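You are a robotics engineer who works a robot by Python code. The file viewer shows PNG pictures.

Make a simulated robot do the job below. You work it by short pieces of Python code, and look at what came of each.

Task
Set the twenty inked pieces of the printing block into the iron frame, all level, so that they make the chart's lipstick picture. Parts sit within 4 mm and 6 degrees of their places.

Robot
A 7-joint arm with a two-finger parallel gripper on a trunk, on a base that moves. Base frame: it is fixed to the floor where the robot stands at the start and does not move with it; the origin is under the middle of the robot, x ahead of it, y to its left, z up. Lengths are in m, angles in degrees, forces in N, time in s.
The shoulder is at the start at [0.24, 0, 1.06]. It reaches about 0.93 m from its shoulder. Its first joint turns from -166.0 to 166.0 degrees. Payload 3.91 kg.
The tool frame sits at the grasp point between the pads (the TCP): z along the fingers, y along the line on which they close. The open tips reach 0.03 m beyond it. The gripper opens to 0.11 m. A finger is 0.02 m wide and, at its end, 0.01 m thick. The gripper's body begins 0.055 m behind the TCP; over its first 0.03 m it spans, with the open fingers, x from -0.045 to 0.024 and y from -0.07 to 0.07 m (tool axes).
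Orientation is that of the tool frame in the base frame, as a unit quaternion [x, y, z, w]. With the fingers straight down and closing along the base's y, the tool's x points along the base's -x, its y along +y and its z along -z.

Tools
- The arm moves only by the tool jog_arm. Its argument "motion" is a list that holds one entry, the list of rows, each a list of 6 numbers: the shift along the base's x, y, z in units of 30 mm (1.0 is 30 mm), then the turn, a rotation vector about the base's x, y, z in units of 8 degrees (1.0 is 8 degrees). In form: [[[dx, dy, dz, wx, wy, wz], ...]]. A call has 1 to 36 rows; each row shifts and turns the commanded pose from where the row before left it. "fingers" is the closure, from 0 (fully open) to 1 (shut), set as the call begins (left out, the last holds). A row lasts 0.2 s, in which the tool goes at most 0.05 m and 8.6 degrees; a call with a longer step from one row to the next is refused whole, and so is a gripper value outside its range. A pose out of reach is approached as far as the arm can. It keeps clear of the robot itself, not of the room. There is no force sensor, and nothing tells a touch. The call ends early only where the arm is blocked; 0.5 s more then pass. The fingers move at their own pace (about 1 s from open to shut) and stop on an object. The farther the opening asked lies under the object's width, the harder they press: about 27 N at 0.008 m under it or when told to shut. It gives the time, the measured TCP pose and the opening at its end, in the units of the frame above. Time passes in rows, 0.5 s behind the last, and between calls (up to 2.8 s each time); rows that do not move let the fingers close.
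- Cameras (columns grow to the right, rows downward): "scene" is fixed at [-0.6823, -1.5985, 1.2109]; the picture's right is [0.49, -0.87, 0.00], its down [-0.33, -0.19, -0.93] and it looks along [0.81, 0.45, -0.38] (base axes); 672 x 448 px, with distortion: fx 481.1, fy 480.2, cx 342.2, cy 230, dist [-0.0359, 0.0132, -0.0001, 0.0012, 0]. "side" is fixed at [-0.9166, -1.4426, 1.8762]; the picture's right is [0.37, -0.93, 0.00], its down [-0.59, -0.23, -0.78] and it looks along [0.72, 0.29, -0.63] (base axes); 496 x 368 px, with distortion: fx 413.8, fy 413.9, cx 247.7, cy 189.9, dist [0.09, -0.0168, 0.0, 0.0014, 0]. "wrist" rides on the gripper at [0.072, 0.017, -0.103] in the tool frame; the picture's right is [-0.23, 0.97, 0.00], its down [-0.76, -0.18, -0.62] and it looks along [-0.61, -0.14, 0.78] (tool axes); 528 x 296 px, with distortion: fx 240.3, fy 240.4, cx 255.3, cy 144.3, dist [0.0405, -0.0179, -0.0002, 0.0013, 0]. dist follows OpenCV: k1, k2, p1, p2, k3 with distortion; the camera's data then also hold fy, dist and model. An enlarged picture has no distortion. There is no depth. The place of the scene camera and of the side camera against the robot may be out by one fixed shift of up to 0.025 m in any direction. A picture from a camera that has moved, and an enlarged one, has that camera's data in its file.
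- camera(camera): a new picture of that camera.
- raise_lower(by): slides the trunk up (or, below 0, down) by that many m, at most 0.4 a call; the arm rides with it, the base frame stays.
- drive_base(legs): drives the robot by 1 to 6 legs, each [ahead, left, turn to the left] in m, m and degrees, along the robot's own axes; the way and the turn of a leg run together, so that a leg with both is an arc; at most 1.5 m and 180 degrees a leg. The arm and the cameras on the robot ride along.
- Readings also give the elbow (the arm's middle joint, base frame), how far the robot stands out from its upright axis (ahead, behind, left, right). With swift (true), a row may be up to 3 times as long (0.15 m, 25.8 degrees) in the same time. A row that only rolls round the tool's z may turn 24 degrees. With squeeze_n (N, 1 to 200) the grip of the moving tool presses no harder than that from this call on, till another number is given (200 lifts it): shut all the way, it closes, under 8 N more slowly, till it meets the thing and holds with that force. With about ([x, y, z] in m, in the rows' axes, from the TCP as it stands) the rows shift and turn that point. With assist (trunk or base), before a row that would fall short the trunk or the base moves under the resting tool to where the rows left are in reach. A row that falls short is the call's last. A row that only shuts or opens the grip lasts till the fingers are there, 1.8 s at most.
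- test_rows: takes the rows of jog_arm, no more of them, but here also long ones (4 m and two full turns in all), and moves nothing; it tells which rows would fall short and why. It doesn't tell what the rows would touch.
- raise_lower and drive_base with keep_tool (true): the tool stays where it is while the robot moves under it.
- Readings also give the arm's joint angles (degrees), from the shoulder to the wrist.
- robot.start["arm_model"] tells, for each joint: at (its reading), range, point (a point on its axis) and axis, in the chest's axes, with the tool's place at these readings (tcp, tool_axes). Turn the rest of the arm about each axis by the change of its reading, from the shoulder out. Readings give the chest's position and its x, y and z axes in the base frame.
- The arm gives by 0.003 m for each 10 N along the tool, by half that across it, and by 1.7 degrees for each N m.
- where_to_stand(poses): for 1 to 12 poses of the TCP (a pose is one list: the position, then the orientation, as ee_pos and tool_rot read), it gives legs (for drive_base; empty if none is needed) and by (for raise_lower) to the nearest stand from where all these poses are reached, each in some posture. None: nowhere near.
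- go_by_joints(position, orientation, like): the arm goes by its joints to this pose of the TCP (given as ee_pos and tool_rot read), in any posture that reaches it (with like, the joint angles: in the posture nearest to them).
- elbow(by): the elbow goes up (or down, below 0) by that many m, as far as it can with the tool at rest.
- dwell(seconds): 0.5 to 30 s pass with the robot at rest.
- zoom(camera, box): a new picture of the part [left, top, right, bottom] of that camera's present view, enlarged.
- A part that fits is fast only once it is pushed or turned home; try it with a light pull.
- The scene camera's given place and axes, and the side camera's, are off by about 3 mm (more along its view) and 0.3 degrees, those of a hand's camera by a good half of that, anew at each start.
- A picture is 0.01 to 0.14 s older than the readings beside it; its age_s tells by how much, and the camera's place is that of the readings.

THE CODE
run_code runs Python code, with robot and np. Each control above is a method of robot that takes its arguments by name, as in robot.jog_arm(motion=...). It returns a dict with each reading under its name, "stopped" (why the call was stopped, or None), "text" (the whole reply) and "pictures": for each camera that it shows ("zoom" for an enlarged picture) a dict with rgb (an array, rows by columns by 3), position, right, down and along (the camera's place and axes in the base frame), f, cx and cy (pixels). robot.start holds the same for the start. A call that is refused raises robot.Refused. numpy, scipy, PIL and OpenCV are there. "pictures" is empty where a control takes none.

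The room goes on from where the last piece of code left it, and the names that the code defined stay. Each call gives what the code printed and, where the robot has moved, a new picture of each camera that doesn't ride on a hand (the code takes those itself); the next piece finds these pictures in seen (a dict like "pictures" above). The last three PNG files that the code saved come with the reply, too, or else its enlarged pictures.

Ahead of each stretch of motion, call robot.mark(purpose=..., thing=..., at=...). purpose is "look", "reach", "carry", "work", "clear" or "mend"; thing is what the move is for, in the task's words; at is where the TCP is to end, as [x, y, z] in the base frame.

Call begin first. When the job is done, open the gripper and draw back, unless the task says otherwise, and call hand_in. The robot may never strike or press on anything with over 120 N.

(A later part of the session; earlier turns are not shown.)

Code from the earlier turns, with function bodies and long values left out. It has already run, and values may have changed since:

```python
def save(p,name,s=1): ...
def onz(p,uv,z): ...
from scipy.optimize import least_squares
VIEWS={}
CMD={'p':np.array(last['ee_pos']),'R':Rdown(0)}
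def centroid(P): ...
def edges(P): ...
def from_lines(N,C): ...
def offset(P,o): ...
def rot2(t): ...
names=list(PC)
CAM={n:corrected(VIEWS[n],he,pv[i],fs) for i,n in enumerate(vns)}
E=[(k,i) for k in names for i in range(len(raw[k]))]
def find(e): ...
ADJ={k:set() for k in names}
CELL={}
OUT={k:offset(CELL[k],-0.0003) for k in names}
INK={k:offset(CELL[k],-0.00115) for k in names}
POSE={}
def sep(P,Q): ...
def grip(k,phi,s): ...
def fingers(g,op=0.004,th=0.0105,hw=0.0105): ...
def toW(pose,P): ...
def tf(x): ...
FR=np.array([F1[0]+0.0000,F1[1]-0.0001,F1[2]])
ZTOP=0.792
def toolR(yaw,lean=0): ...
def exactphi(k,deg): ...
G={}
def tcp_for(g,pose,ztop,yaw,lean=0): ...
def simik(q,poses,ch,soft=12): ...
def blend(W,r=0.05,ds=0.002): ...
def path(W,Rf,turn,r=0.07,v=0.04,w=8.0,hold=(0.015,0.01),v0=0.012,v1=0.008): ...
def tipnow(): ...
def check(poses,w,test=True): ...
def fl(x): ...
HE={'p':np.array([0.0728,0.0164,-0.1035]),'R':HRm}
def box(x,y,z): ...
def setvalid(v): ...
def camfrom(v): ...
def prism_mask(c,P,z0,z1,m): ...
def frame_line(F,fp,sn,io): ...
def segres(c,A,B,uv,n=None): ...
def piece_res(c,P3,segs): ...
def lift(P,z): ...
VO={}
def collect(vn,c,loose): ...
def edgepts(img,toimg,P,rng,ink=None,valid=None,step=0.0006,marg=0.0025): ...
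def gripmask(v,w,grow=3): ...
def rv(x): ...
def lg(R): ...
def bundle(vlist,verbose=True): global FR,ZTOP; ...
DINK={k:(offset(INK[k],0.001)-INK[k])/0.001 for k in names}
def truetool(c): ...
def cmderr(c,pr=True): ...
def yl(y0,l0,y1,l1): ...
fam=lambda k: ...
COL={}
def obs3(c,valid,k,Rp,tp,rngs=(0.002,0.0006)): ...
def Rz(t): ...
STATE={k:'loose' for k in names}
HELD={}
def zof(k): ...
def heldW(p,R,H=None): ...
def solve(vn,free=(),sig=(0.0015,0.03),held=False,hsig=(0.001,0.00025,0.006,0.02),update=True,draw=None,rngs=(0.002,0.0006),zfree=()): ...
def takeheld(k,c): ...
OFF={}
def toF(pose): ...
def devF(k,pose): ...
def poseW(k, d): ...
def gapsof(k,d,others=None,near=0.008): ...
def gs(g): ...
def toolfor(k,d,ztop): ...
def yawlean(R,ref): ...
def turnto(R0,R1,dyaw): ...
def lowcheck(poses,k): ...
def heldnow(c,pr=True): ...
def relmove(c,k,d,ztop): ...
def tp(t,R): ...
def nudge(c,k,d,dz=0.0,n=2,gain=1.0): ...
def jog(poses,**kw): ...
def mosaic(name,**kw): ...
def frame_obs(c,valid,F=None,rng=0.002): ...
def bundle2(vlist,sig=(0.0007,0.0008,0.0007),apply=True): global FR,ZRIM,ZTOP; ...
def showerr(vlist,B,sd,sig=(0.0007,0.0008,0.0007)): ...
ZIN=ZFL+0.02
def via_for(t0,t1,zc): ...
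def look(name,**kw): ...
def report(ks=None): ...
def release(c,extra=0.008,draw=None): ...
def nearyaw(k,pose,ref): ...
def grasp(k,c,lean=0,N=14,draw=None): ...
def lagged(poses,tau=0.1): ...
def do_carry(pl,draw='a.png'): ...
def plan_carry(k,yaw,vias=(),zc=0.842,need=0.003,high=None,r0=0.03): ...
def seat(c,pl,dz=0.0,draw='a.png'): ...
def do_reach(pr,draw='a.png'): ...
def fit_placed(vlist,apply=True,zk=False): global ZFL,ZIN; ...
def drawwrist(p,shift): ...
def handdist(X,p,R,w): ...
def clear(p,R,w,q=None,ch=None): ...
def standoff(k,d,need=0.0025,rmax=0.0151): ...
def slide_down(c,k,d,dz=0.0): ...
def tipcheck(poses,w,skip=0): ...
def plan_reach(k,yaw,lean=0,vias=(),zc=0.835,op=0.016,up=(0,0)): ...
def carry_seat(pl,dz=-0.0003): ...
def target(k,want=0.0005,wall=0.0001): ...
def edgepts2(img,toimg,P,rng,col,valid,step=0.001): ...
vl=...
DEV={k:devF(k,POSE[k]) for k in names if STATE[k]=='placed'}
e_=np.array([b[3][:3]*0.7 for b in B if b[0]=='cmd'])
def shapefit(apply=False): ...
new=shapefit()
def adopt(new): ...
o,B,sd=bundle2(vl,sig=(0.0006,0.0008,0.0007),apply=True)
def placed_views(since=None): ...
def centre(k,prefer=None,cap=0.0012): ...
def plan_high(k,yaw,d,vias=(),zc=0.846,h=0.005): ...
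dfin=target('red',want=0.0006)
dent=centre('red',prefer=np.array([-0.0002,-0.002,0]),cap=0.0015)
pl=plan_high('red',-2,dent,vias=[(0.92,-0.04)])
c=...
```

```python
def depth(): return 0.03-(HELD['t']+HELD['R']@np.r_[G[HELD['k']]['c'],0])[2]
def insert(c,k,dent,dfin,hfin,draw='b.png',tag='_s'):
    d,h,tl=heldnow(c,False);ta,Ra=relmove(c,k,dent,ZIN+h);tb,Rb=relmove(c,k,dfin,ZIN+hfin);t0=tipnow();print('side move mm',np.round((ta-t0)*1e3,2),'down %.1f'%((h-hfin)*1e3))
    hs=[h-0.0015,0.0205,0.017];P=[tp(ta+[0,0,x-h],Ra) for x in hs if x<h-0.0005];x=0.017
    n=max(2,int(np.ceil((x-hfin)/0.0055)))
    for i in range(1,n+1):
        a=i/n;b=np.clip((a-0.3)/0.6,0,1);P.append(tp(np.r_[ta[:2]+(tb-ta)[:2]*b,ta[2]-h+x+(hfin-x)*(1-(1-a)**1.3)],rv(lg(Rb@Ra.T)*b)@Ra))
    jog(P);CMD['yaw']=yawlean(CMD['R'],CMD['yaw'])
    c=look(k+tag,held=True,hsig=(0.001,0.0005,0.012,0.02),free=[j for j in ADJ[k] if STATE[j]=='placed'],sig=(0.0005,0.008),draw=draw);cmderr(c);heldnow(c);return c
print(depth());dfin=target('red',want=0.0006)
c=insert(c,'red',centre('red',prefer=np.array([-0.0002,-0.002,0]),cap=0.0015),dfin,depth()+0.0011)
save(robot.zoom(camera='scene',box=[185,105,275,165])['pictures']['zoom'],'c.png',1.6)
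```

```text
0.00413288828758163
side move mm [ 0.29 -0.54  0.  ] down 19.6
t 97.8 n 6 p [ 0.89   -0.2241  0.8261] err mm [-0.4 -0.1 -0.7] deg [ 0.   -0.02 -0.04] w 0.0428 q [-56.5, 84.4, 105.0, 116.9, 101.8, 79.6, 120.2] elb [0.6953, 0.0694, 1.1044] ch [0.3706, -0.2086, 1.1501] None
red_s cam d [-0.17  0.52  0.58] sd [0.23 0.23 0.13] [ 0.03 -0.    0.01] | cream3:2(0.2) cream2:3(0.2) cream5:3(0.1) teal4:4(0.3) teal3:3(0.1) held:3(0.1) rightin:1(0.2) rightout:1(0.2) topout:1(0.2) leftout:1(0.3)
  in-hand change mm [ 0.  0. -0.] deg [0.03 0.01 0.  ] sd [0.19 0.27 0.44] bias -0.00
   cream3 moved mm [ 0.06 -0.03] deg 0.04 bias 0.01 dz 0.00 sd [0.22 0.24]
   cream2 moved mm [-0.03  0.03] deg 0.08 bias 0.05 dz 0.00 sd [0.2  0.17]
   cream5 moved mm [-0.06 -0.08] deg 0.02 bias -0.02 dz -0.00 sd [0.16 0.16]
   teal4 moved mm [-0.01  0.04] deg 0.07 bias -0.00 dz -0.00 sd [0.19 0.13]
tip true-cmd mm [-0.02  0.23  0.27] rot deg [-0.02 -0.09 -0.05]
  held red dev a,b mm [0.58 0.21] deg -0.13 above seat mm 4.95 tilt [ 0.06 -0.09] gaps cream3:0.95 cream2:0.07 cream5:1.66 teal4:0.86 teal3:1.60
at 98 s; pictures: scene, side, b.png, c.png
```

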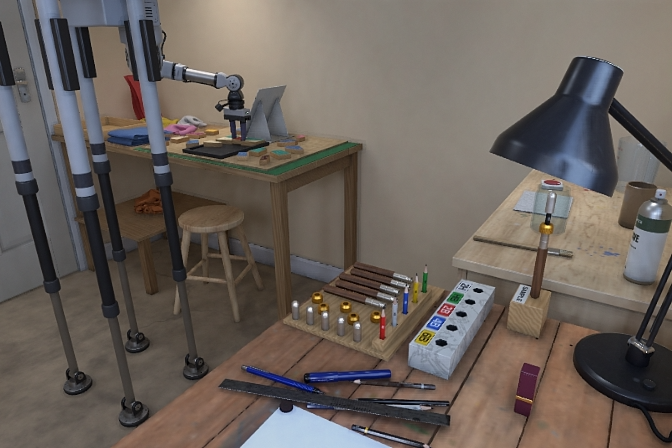

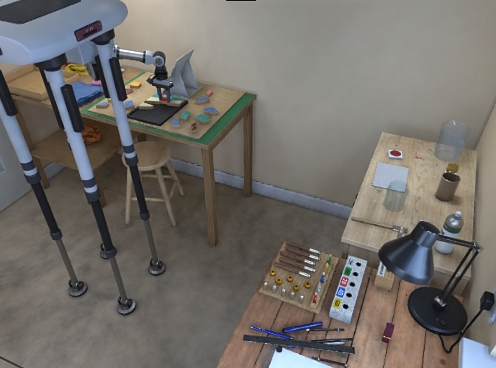

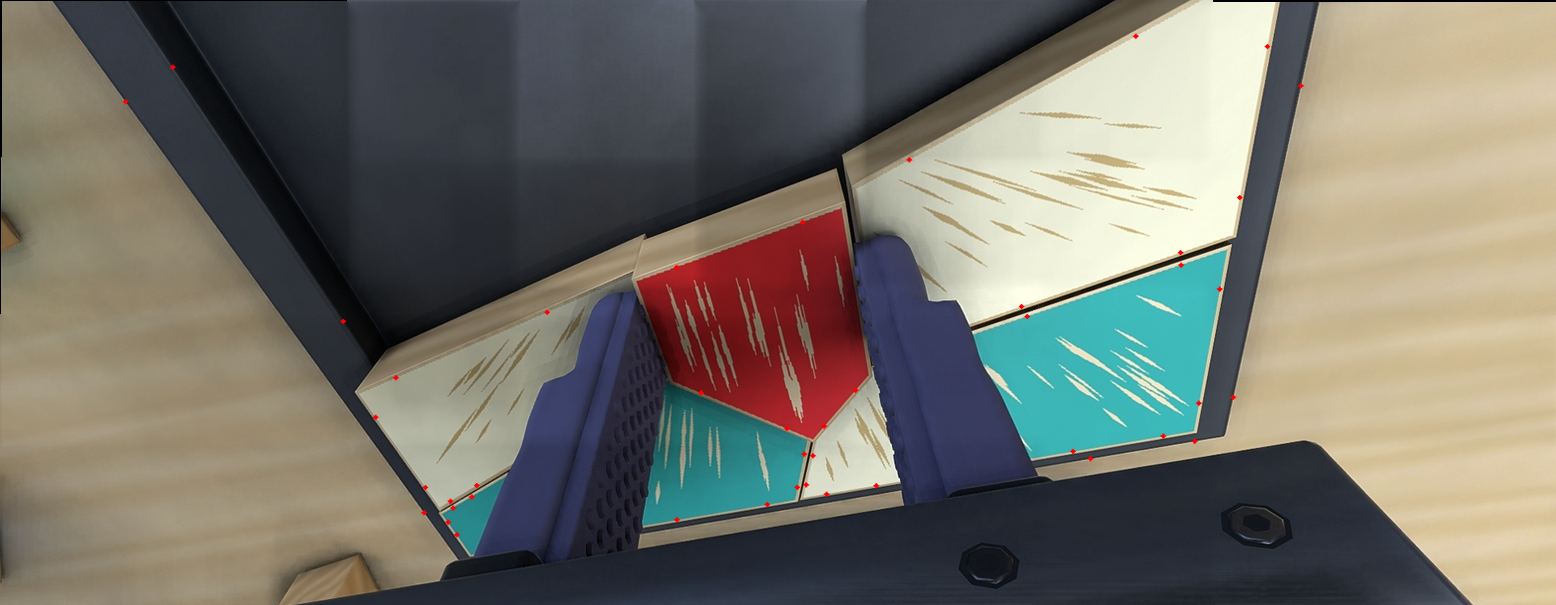

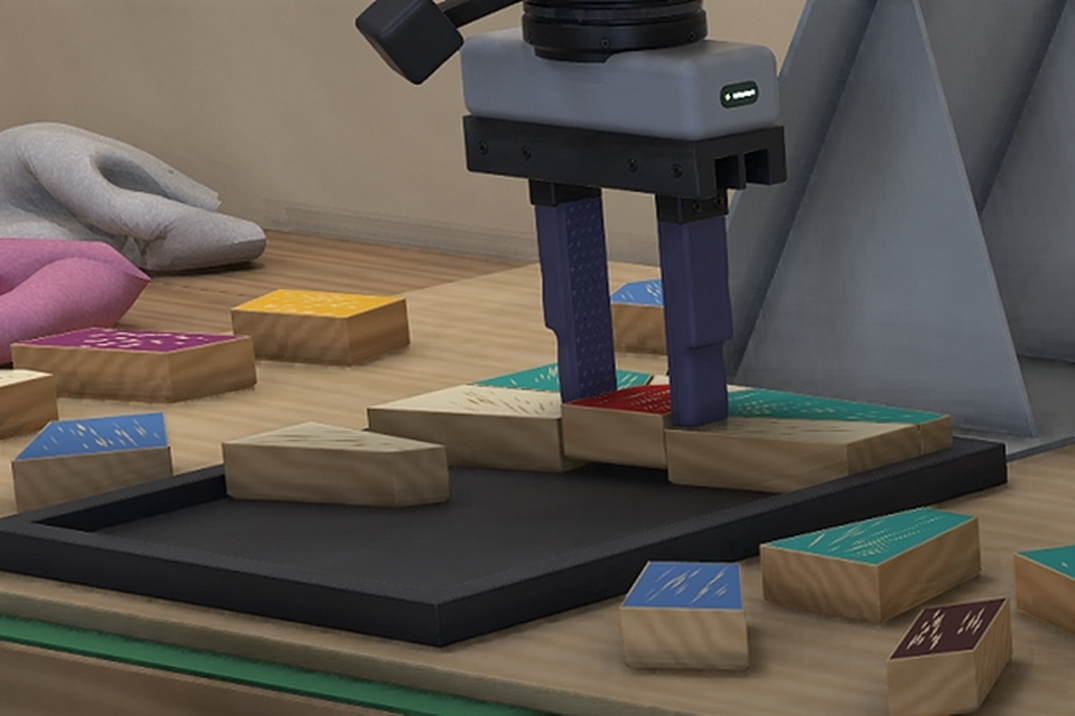

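```python
c=release(c,draw='a.png')
solve('red_r',free=['red'],zfree=['red'],update=False);solve('red_r',free=['red'],update=False)
save(robot.zoom(camera='scene',box=[185,105,275,165])['pictures']['zoom'],'b.png',1.6)
```

```text
opened 0.0517 t 98.5
red_r cam d [-0.23  0.54  0.53] sd [0.2  0.22 0.13] [ 0.03 -0.    0.01] | cream3:3(0.2) cream2:2(0.3) cream5:3(0.1) teal4:3(0.3) teal3:3(0.1) red:5(0.2) rightin:1(0.2) rightout:1(0.2) topout:1(0.2) leftout:1(0.3)
   red moved mm [-0.23 -0.03] deg -0.01 bias -0.02 dz -0.00 sd [0.13 0.11]
  red     dev [ 0.62 -0.02] deg -0.14 cream3:1.12 cream2:0.03 cream5:1.70 teal4:1.01 teal3:1.65
red_r cam d [-0.23  0.54  0.53] sd [0.2  0.22 0.13] [ 0.03 -0.    0.01] | cream3:3(0.2) cream2:2(0.3) cream5:3(0.1) teal4:3(0.3) teal3:3(0.1) red:5(0.2) rightin:1(0.1) rightout:1(0.3) topout:1(0.2) leftout:1(0.3)
   red moved mm [ 0.05 -0.01] deg 0.00 bias -0.01 dz -0.10 sd [0.48 0.15]
red_r cam d [-0.23  0.54  0.53] sd [0.2  0.22 0.13] [ 0.03 -0.    0.01] | cream3:3(0.2) cream2:2(0.3) cream5:3(0.1) teal4:3(0.3) teal3:3(0.1) red:5(0.2) rightin:1(0.2) rightout:1(0.3) topout:1(0.2) leftout:1(0.3)
   red moved mm [-0.01  0.  ] deg 0.00 bias -0.02 dz -0.00 sd [0.13 0.11]
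at 99 s; pictures: scene, side, a.png, b.png
```

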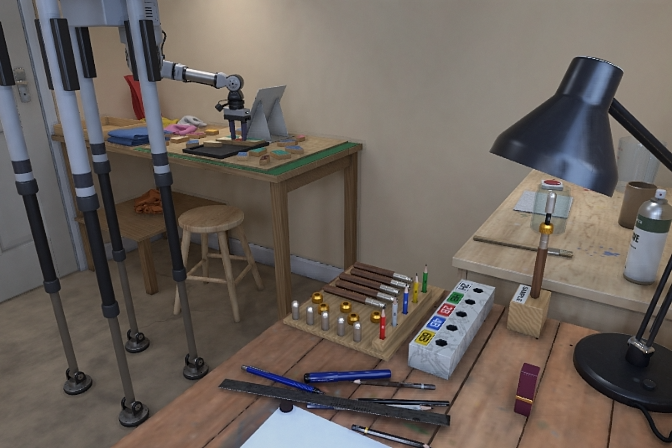

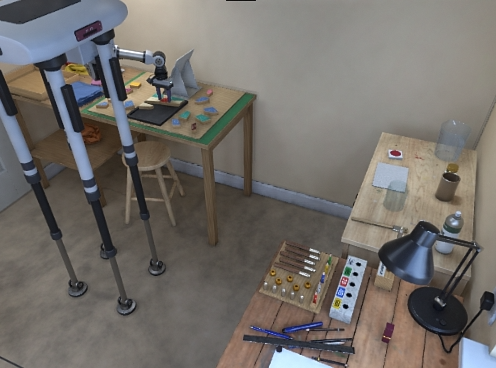

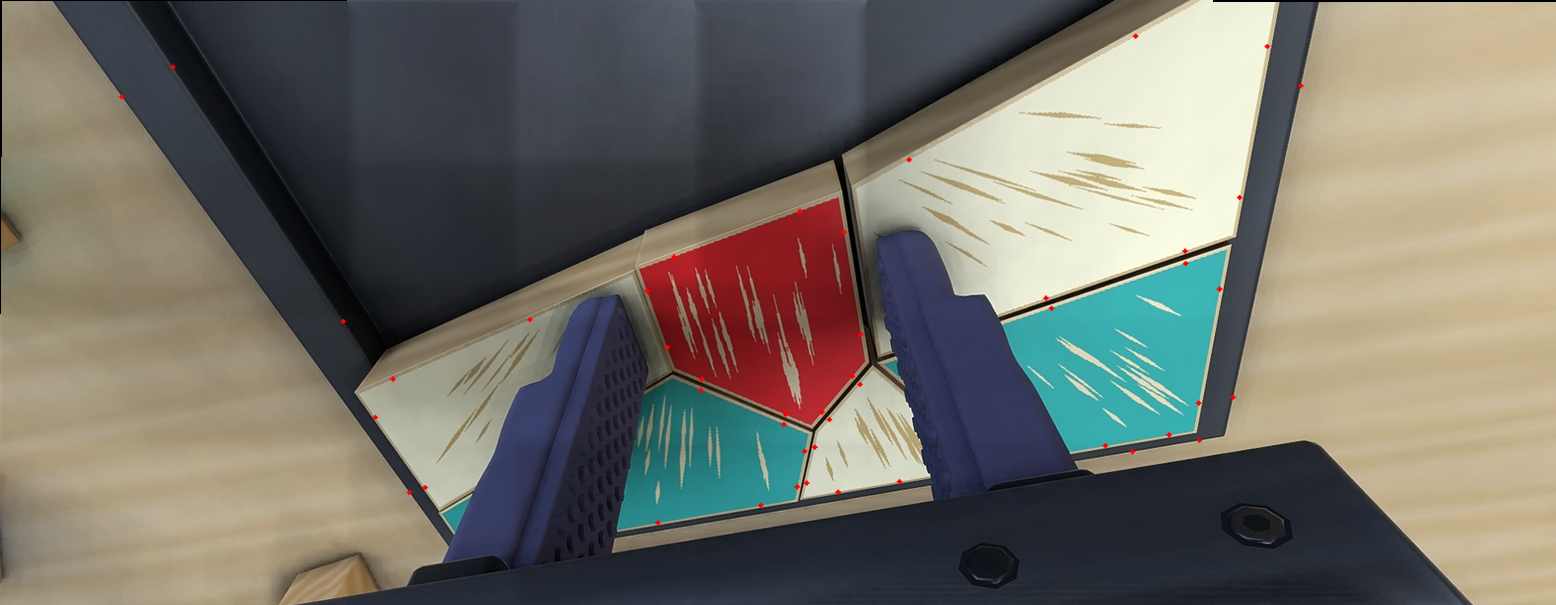

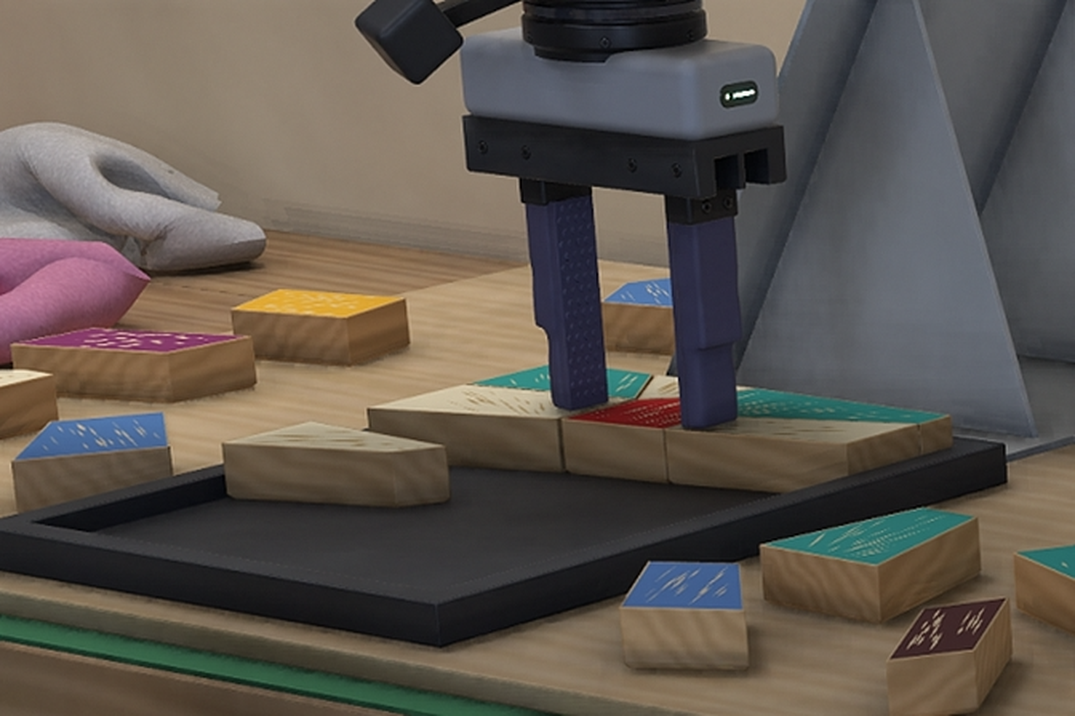

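```python
pr=plan_reach('teal1',85)
if pr['ok']:
    c=do_reach(pr)
    c=grasp('teal1',c,draw='b.png')
    pl=plan_carry('teal1',178,need=0.0028)
```

```text
rows 13 clear 47 mm body at row 0 end 136 q end [-35.  75. 100. 125. 108.  91.   5.] margins [107.  38.  44.  21.  56.  23.  52.] max step 11.0
every row is in reach
yaw -2 -> 85 tips clear 3.3 mm of cream2
t 101.7 n 13 p [ 0.8033 -0.3974  0.8435] err mm [-0.4 -0.9  3.3] deg [ 0.16 -0.01  0.02] w 0.0887 q [-35.2, 74.6, 99.6, 124.8, 108.0, 91.3, 4.8] elb [0.7743, -0.0372, 1.0469] ch [0.3707, -0.2095, 1.1515] None
teal1_h cam d [ 0.19  0.27 -1.39] sd [0.27 0.24 0.2 ] [-0.01  0.03  0.  ] | bR2:4(0.8) teal1:4(0.4) bL2:2(0.2) bL1:3(0.4) bottomout:1(0.2)
   teal1 moved mm [ 0.13 -0.08] deg 0.07 bias -0.03 dz -0.00 sd [0.18 0.21]
tip true-cmd mm [-0.66 -0.13  1.27] rot deg [0.17 0.02 0.02]
finger room 4.6 mm to bL1
t 104.0 n 1 p [ 0.8051 -0.3968  0.8117] err mm [ 1.  -0.3  0.3] deg [ 0.16 -0.01  0.04] w 0.0719 q [-35.3, 73.1, 103.2, 122.9, 111.3, 88.7, 5.6] elb [0.7684, -0.0382, 1.0382] ch [0.3707, -0.2095, 1.1515] None
width read 71.9, piece 72.7
teal1_g cam d [-0.25 -0.19 -0.03] sd [0.27 0.23 0.18] [ 0.    0.03 -0.03] | bR2:3(0.4) teal1:3(0.2) bL2:2(0.1) bL1:3(0.4) bottomout:1(0.1)
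   teal1 moved mm [ 0.76 -0.06] deg -0.11 bias -0.01 dz -0.00 sd [0.21 0.21]
tip true-cmd mm [0.26 0.03 0.55] rot deg [ 0.2  -0.01  0.02]
grip depth mm 8.25 grip centre off mm [ 0.15 -0.19 -0.  ]
teal1 target [-0.73 -0.23] 0.06 L:0.16 cream5:0.46 cream4:1.08 red:2.03 | standoff [0. 0.] gap 2.3 HIGH
rows 15 clear 55 mm cam at row 10 end 60 q end [-75.  70.  98. 127. 111.  96. -51.] margins [ 89.  49.  46.  16.  53.  17. 120.] max step 7.0
every row is in reach
held piece clear 4.3 mm of cream4
held piece clear 4.4 mm of cream4
fingers over []
at 104 s; pictures: scene, side, a.png, b.png
```

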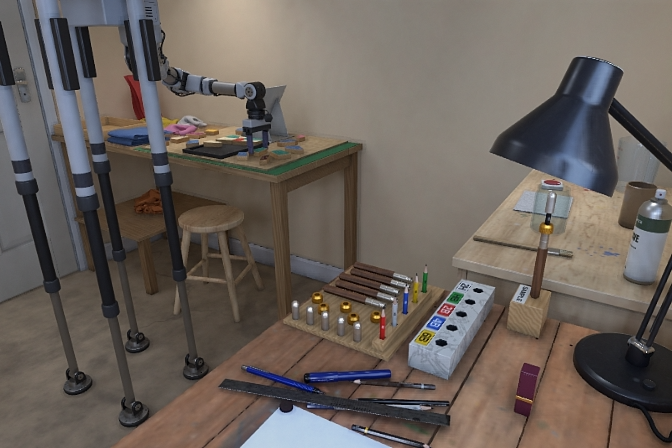

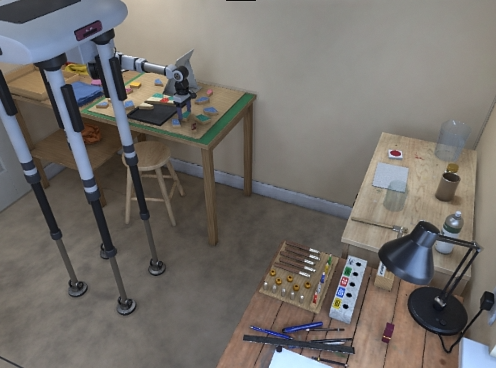

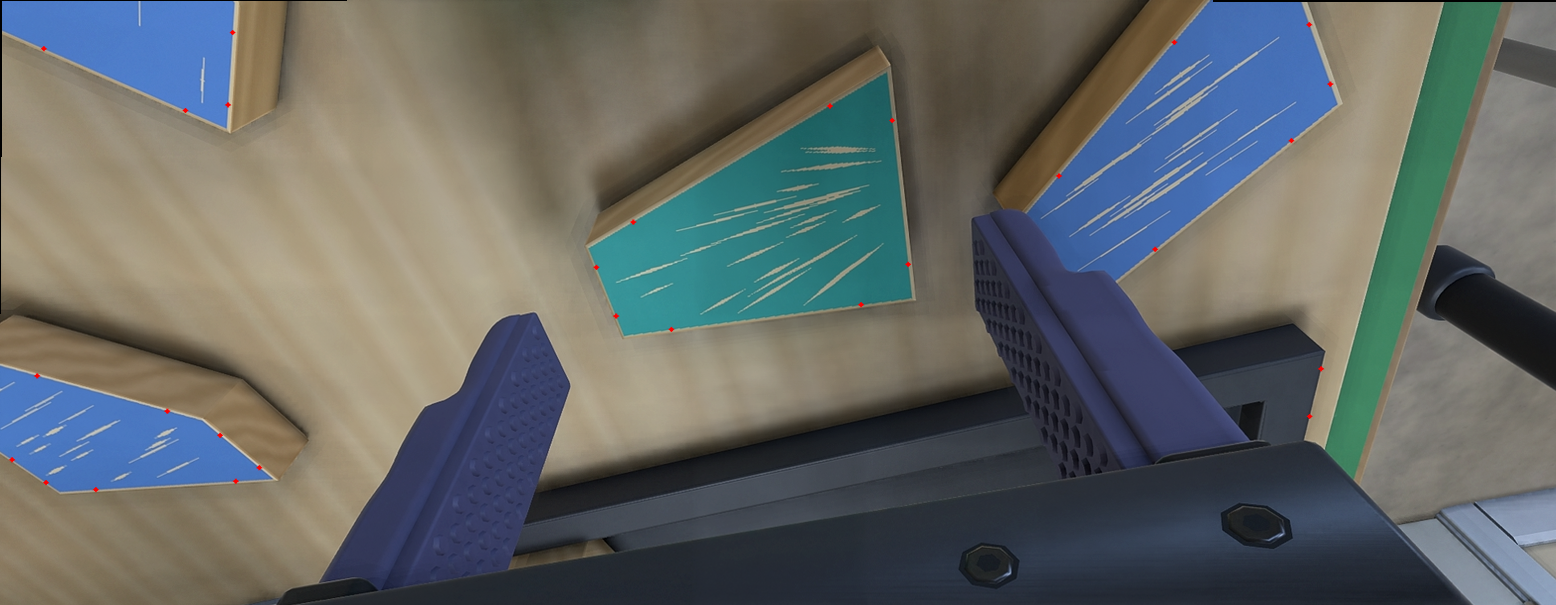

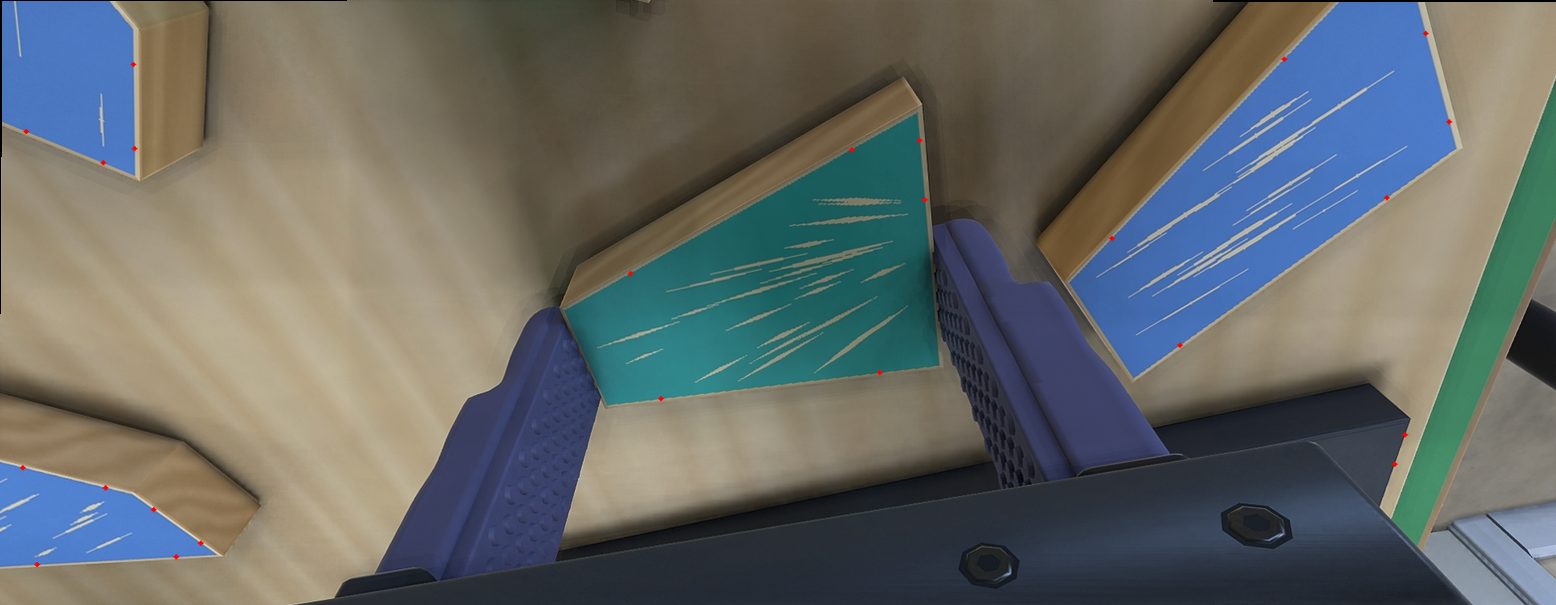

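```python
def plan_carry(k,yaw,vias=(),zc=0.842,need=0.003,r0=0.03,rmax=0.0151):
    d=target(k);m,o=standoff(k,d,need,rmax)
    print(k,'target',np.round(d[:2]*1e3,2),'%.2f'%np.degrees(d[2]),gs(gapsof(k,d)),'| standoff',np.round(o*1e3,1),'gap %.1f'%(m*1e3))
    p1,R1=toolfor(k,d+np.r_[o,0],ZIN+0.003);R1=rv(-HE['cr'])@R1;t1=p1+0.03*R1[:,2]-HE['co'];y1=yawlean(R1,yaw);t0=tipnow();z2=max(zc,t1[2]+0.03)
    W=[t0,np.r_[t0[:2],zc]]+[np.r_[v_,zc] for v_ in vias]+[np.r_[t1[:2],z2],t1]
    poses=path(W,turnto(CMD['R'],R1,y1-CMD['yaw']),abs(y1-CMD['yaw']),r=[r0]+[0.06]*len(vias)+[0.018],hold=(0.028,z2-t1[2]-0.004),v1=0.004)
    cl,ok=check(poses,G[k]['w']);lc=min(lowcheck(poses,k),lowcheck(lagged(poses),k))
    fc=[j for j in names if STATE[j]=='placed' and any(sep(toW(toF(poseW(k,d+np.r_[o*s_,0])),f),toW(toF(POSE[j]),OUT[j]))<0.0008 for s_ in(0,1) for f in fingers(G[k],0.004*(1-s_)))]
    print('fingers over',fc)
    return dict(k=k,d=d,poses=poses,y1=y1,low=True,ok=ok and cl>0.006 and lc>0.0016 and m>0.002 and not fc)
pl=plan_carry('teal1',178,need=0.0025,rmax=0.0181)
if pl['ok']: c=carry_seat(pl)
```

```text
teal1 target [-0.73 -0.23] 0.06 L:0.16 cream5:0.46 cream4:1.08 red:2.03 | standoff [18.  0.] gap 2.5
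rows 16 clear 47 mm cam at row 15 end 47 q end [-73.  68. 101. 126. 114.  95. -53.] margins [ 91.  49.  46.  16.  50.  16. 118.] max step 7.0
every row is in reach
held piece clear 2.3 mm of cream4
held piece clear 2.3 mm of cream4
fingers over []
t 107.6 n 16 p [ 0.8359 -0.1791  0.821 ] err mm [0.9 0.8 0.7] deg [-0.04  0.11  0.09] w 0.0716 q [-71.3, 72.0, 102.3, 126.5, 111.4, 91.6, -54.9] elb [0.6126, 0.1062, 1.033] ch [0.3719, -0.2075, 1.1503] None
teal1_p cam d [-0.35 -0.58 -0.28] sd [0.2  0.2  0.13] [0.03 0.   0.01] | bR1:3(0.5) cream5:4(0.3) cream4:4(0.3) red:2(0.1) held:3(0.1) rightin:1(1.0) rightout:1(0.1) leftout:1(0.2)
  in-hand change mm [ 0.   -0.01 -0.01] deg [-0.01 -0.03  0.02] sd [0.11 0.15 0.24] bias -0.01
tip true-cmd mm [0.23 0.17 0.52] rot deg [0.08 0.21 0.09]
  held teal1 dev a,b mm [17.28 -0.26] deg 0.20 above seat mm 2.76 tilt [0.1  0.24] gaps cream5:5.68 cream4:2.52 red:3.11
target [-0.77 -0.22] 0.04 L:0.12 cream5:0.46 cream4:1.05 red:2.06
move mm [ 0.79 18.03 -3.09] deg [-0.1  -0.24 -0.16]
t 108.9 n 5 p [ 0.8351 -0.1621  0.8181] err mm [-0.6 -0.3  0.9] deg [0.06 0.35 0.14] w 0.0716 q [-73.6, 72.6, 102.8, 125.9, 111.3, 90.6, -52.1] elb [0.6033, 0.1113, 1.0367] ch [0.3718, -0.2075, 1.1503] None
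teal1_s cam d [ 0.47 -0.09  0.23] sd [0.3  0.2  0.16] [ 0.1  -0.   -0.03] | cream1:1(0.5) bR1:3(0.3) cream5:2(0.1) cream4:4(0.3) held:3(0.1) rightin:1(0.2) leftout:1(0.3)
  in-hand change mm [ 0.   -0.   -0.01] deg [-0.   -0.03  0.01] sd [0.11 0.15 0.24] bias -0.01
   cream5 moved mm [-0.   -0.01] deg 0.03 bias -0.05 dz -0.00 sd [0.5  0.13]
   cream4 moved mm [-0.21  0.02] deg -0.03 bias 0.00 dz 0.00 sd [0.27 0.13]
tip true-cmd mm [-0.05 -0.13  0.89] rot deg [0.21 0.34 0.15]
  held teal1 dev a,b mm [-0.44 -0.46] deg 0.12 above seat mm 0.04 tilt [0.1  0.14] gaps L:0.45 cream5:0.75 cream4:1.11 red:1.77
at 109 s; pictures: scene, side, a.png, b.png
```

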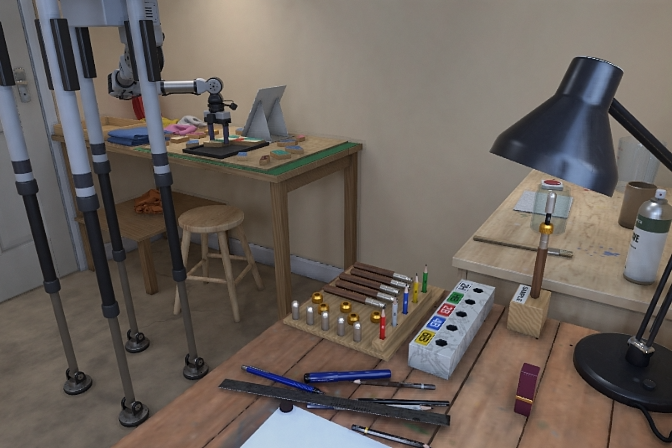

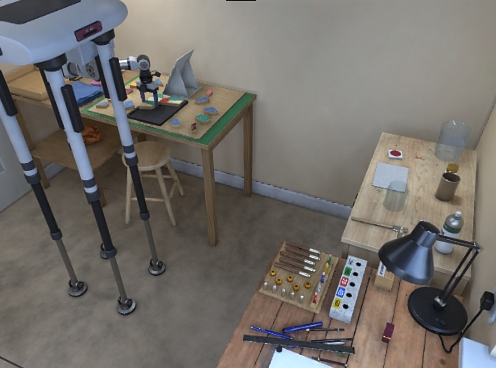

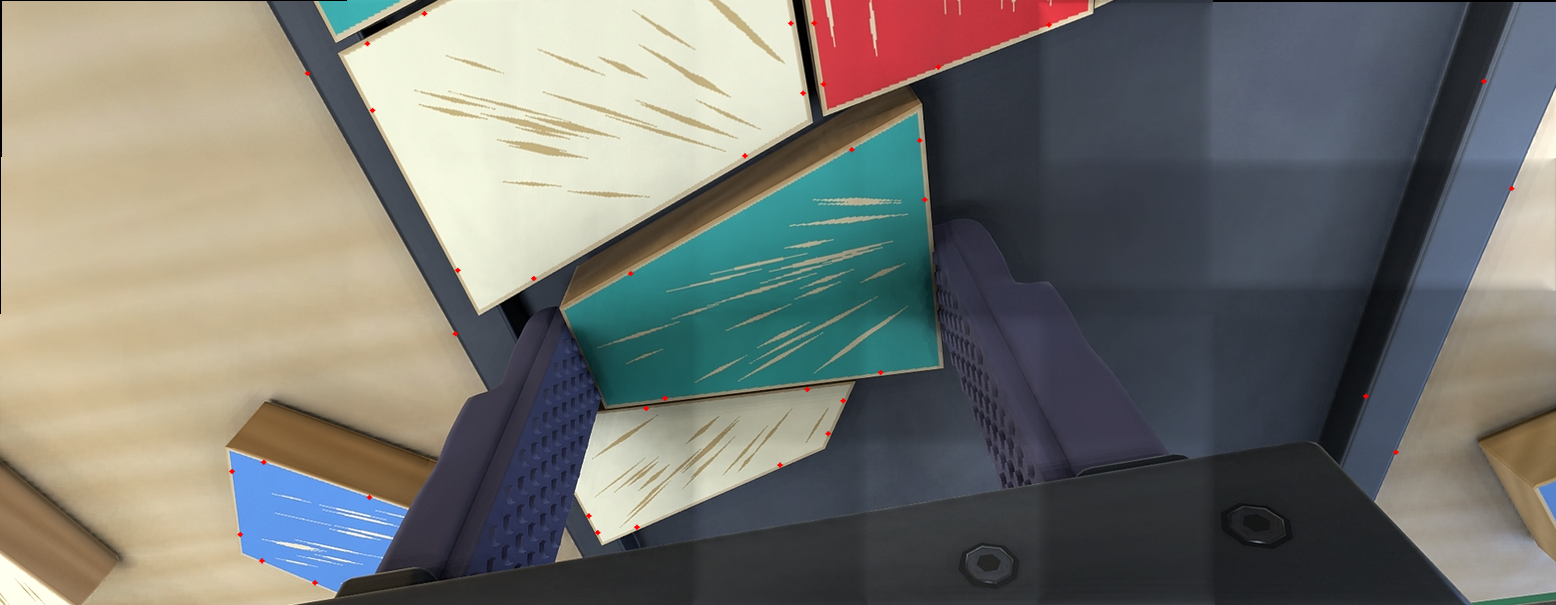

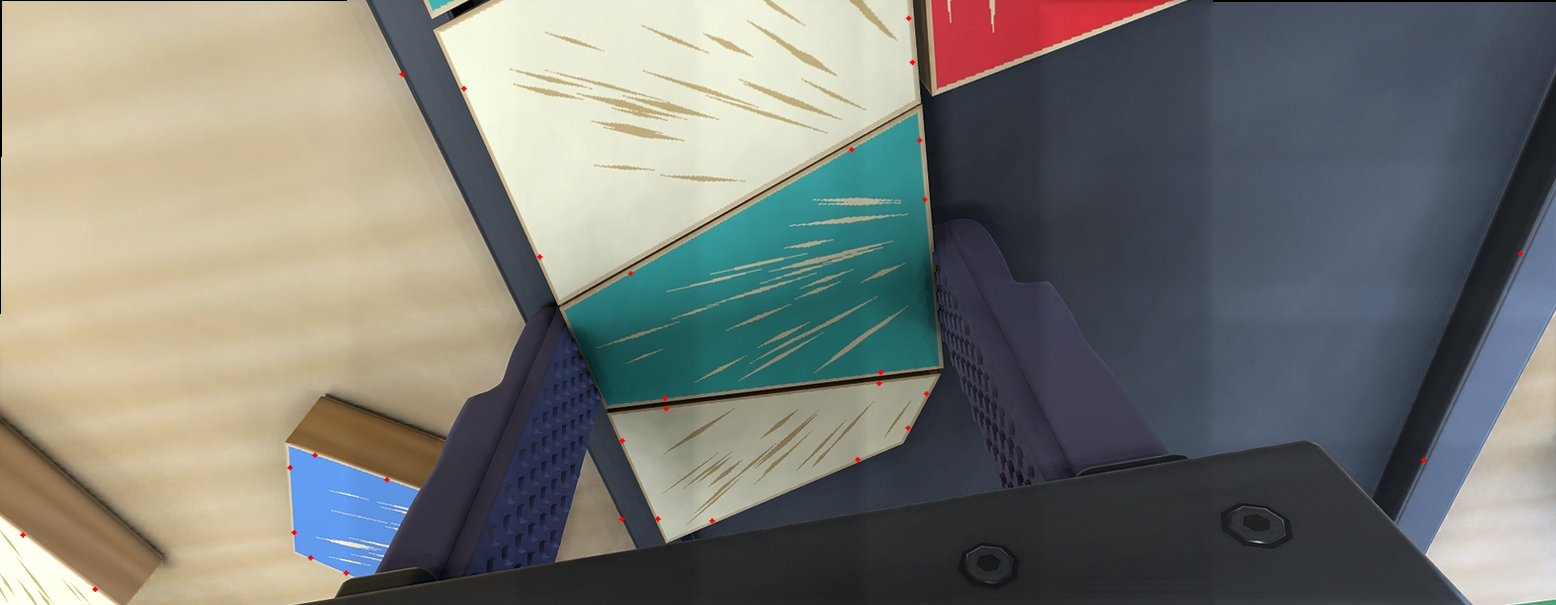

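```python
c=release(c)
pr=plan_reach('teal2',149)
if pr['ok']:
    c=do_reach(pr)
    c=grasp('teal2',c,draw='b.png')
    pl=plan_carry('teal2',178)
```

```text
opened 0.0804 t 109.7
teal1_r cam d [ 1.   -0.44 -0.04] sd [0.23 0.18 0.16] [ 0.04 -0.03 -0.05] | cream1:1(0.3) bR1:3(0.2) cream5:3(0.2) teal1:3(0.3) cream4:4(0.2) rightin:1(0.5) leftout:1(0.6)
   teal1 moved mm [0.36 0.08] deg 0.09 bias -0.06 dz -0.00 sd [0.18 0.14]
  teal1   dev [-0.53 -0.1 ] deg 0.21 L:0.34 cream5:0.14 cream4:1.43 red:1.91
rows 12 clear 48 mm cam at row 2 end 129 q end [-18.  70.  93. 113. 109.  95. -65.] margins [ 90.  49.  46.  17.  55.  18. 105.] max step 7.0
every row is in reach
yaw 178 -> 149 tips clear 3.7 mm of cream4
t 112.5 n 12 p [ 0.8044 -0.4995  0.8404] err mm [ 0.5 -0.5  0.2] deg [0.25 0.05 0.22] w 0.0883 q [-17.5, 71.2, 93.6, 113.2, 108.6, 94.5, -65.1] elb [0.8049, -0.141, 1.0306] ch [0.3707, -0.2087, 1.1484] None
teal2_h cam d [0.29 0.26 0.12] sd [0.28 0.28 0.32] [ 0.02 -0.02 -0.04] | cream2:1(0.1) bL2:3(0.5) teal2:4(0.6) maroon:2(0.3)
   teal2 moved mm [ 0.12 -0.42] deg -0.09 bias 0.10 dz 0.00 sd [0.24 0.23]
tip true-cmd mm [ 0.26 -0.21  0.56] rot deg [0.28 0.09 0.21]
finger room 40.7 mm to maroon
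t 115.1 n 1 p [ 0.8047 -0.4995  0.8113] err mm [ 0.8 -0.2 -0.1] deg [ 0.36  0.02 -0.06] w 0.0716 q [-17.9, 68.7, 96.3, 111.6, 112.0, 92.5, -63.5] elb [0.8016, -0.1391, 1.0178] ch [0.371, -0.2085, 1.1506] None
width read 71.6, piece 72.3
teal2_g cam d [ 0.   -0.08 -0.03] sd [0.3  0.34 0.38] [-0.   -0.01 -0.  ] | bL2:3(0.4) teal2:3(0.2)
   teal2 moved mm [0.45 0.23] deg -0.05 bias 0.09 dz 0.00 sd [0.37 0.33]
tip true-cmd mm [0.52 0.1  0.19] rot deg [ 0.32  0.03 -0.06]
grip depth mm 8.61 grip centre off mm [ 0.04 -0.06  0.  ]
teal2 target [0.8  0.43] -0.00 R:0.09 cream2:0.95 red:0.95 | standoff [-3.3 -3.7] gap 3.3
rows 11 clear 34 mm cam at row 7 end 44 q end [-55.  69. 100. 123. 113.  94. -67.] margins [109.  52.  47.  22.  51.  17. 101.] max step 6.0
every row is in reach
held piece clear 3.3 mm of rim
held piece clear 3.0 mm of rim
fingers over []
at 115 s; pictures: scene, side, a.png, b.png
```

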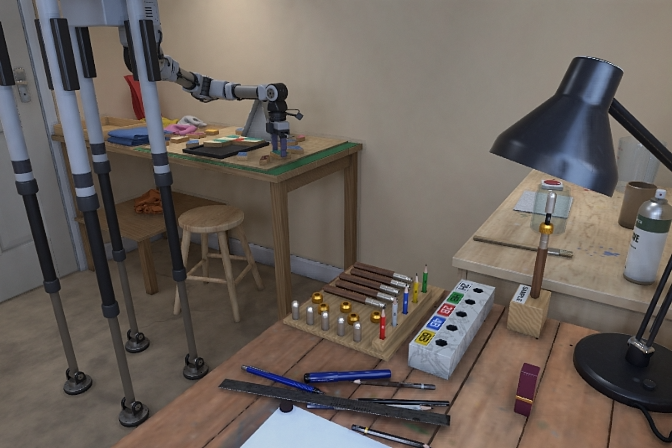

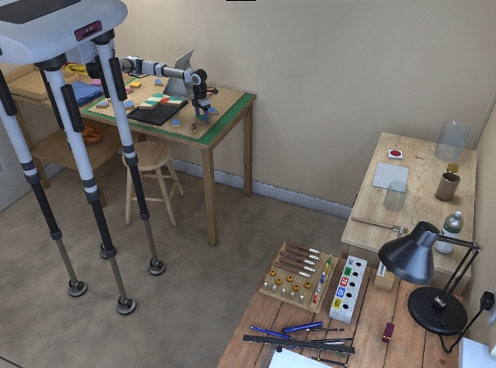

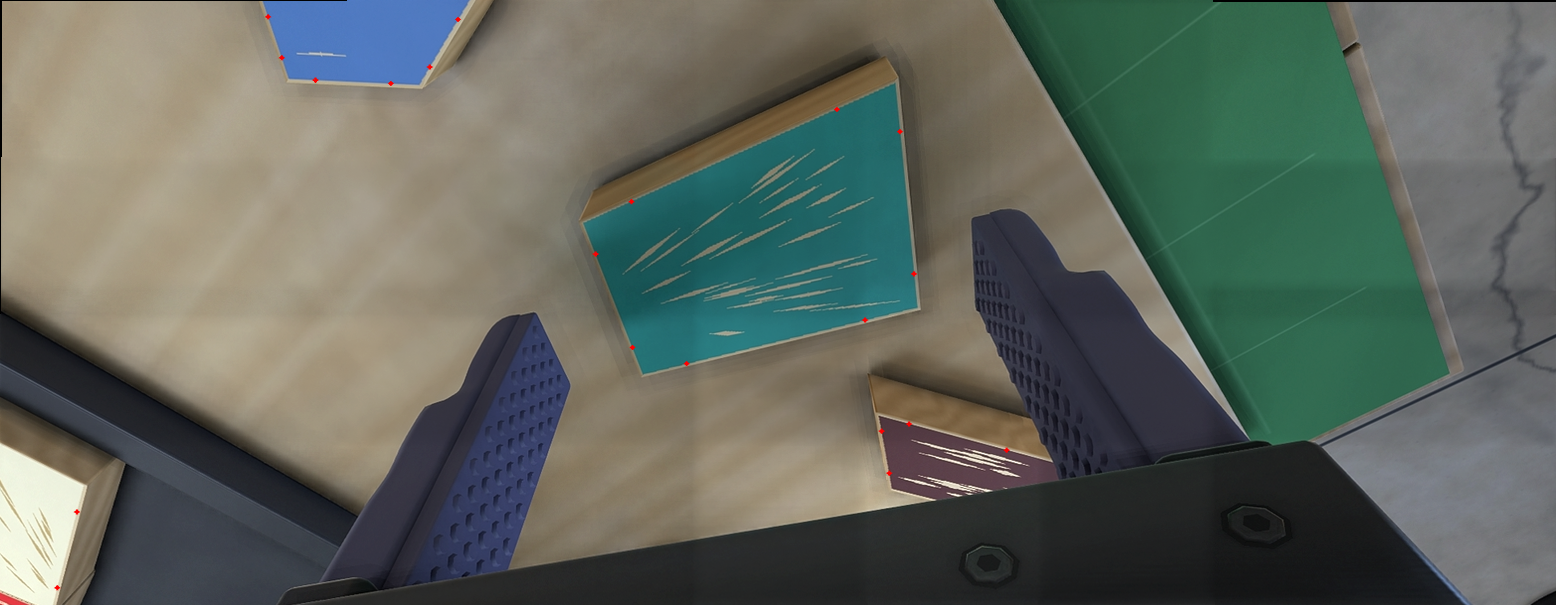

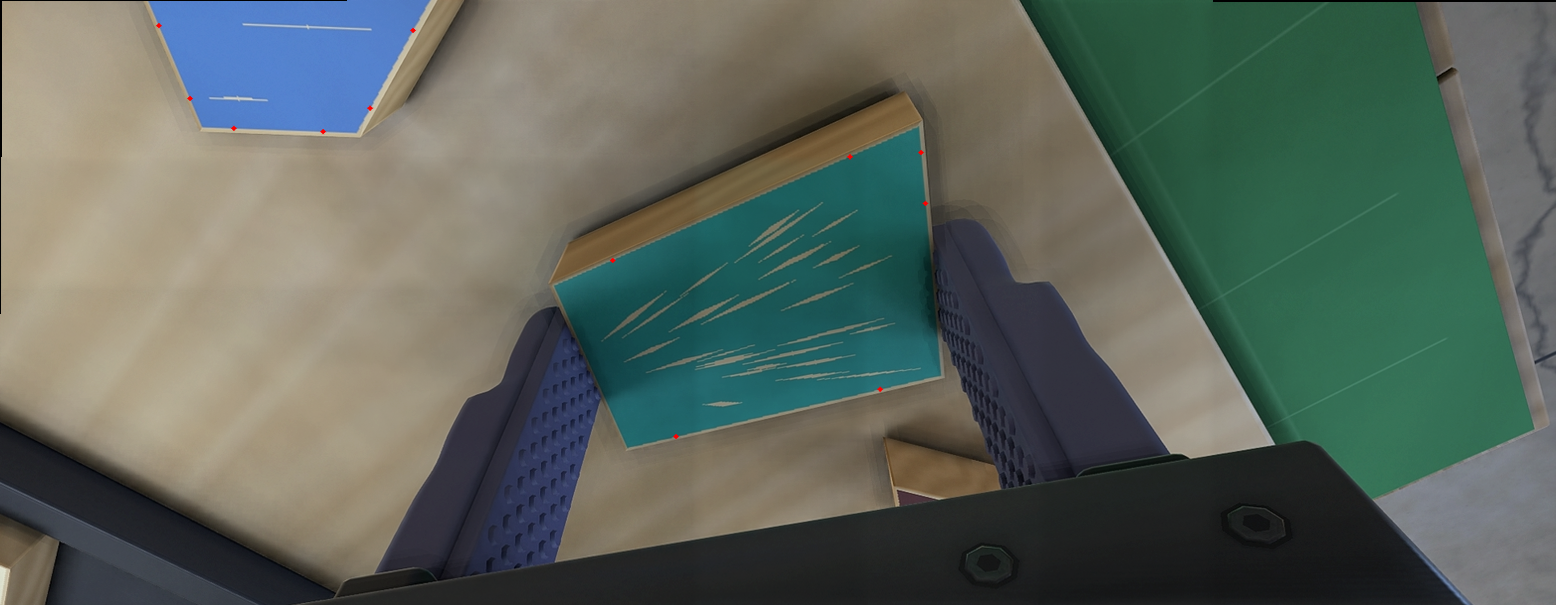

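```python
c=carry_seat(pl)
```

```text
t 117.7 n 11 p [ 0.8519 -0.2776  0.8208] err mm [1.3 0.4 0.8] deg [-0.09  0.25 -0.04] w 0.0715 q [-54.8, 69.4, 99.7, 122.6, 112.2, 93.6, -66.6] elb [0.6923, 0.0459, 1.0169] ch [0.3702, -0.209, 1.1528] None
teal2_p cam d [-0.33 -0.08  0.08] sd [0.19 0.18 0.19] [ 0.05  0.04 -0.01] | cream3:2(0.2) cream2:3(0.2) cream5:4(0.2) teal1:4(0.4) teal3:2(0.1) cream4:1(0.1) red:5(0.2) held:3(0.1) rightin:1(0.2)
  in-hand change mm [0.01 0.03 0.04] deg [-0.07 -0.   -0.  ] sd [0.13 0.15 0.24] bias 0.07
tip true-cmd mm [0.47 0.33 0.97] rot deg [-0.02  0.21 -0.08]
  held teal2 dev a,b mm [-2.69 -3.05] deg -0.05 above seat mm 3.28 tilt [0.04 0.31] gaps R:3.56 cream2:3.67 red:3.01
target [0.8  0.43] -0.00 R:0.09 cream2:0.96 red:0.98
move mm [ 3.38 -3.64 -3.59] deg [-0.04 -0.31  0.05]
t 118.7 n 3 p [ 0.8556 -0.2802  0.8186] err mm [1.8 1.4 2.2] deg [0.29 0.09 0.13] w 0.0715 q [-53.8, 69.3, 99.8, 121.9, 112.9, 93.5, -67.2] elb [0.698, 0.0427, 1.0185] ch [0.37, -0.2088, 1.1528] None
teal2_s cam d [-0.6  -0.69 -0.36] sd [0.19 0.17 0.19] [-0.    0.03  0.04] | cream3:2(0.2) cream2:3(0.2) cream5:4(0.2) teal1:4(0.4) teal4:2(0.1) teal3:2(0.1) cream4:1(0.1) red:5(0.2) held:3(0.1) rightin:1(0.1)
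  in-hand change mm [-0.01  0.02  0.03] deg [-0.06  0.   -0.  ] sd [0.13 0.15 0.24] bias 0.05
   cream2 moved mm [ 0.01 -0.02] deg -0.03 bias 0.10 dz 0.00 sd [0.18 0.11]
tip true-cmd mm [0.77 0.81 1.72] rot deg [0.36 0.14 0.22]
  held teal2 dev a,b mm [0.35 0.72] deg 0.29 above seat mm 0.47 tilt [ 0.38 -0.01] gaps R:0.43 cream2:0.53 red:0.45
at 119 s; pictures: scene, side, a.png, b.png
```

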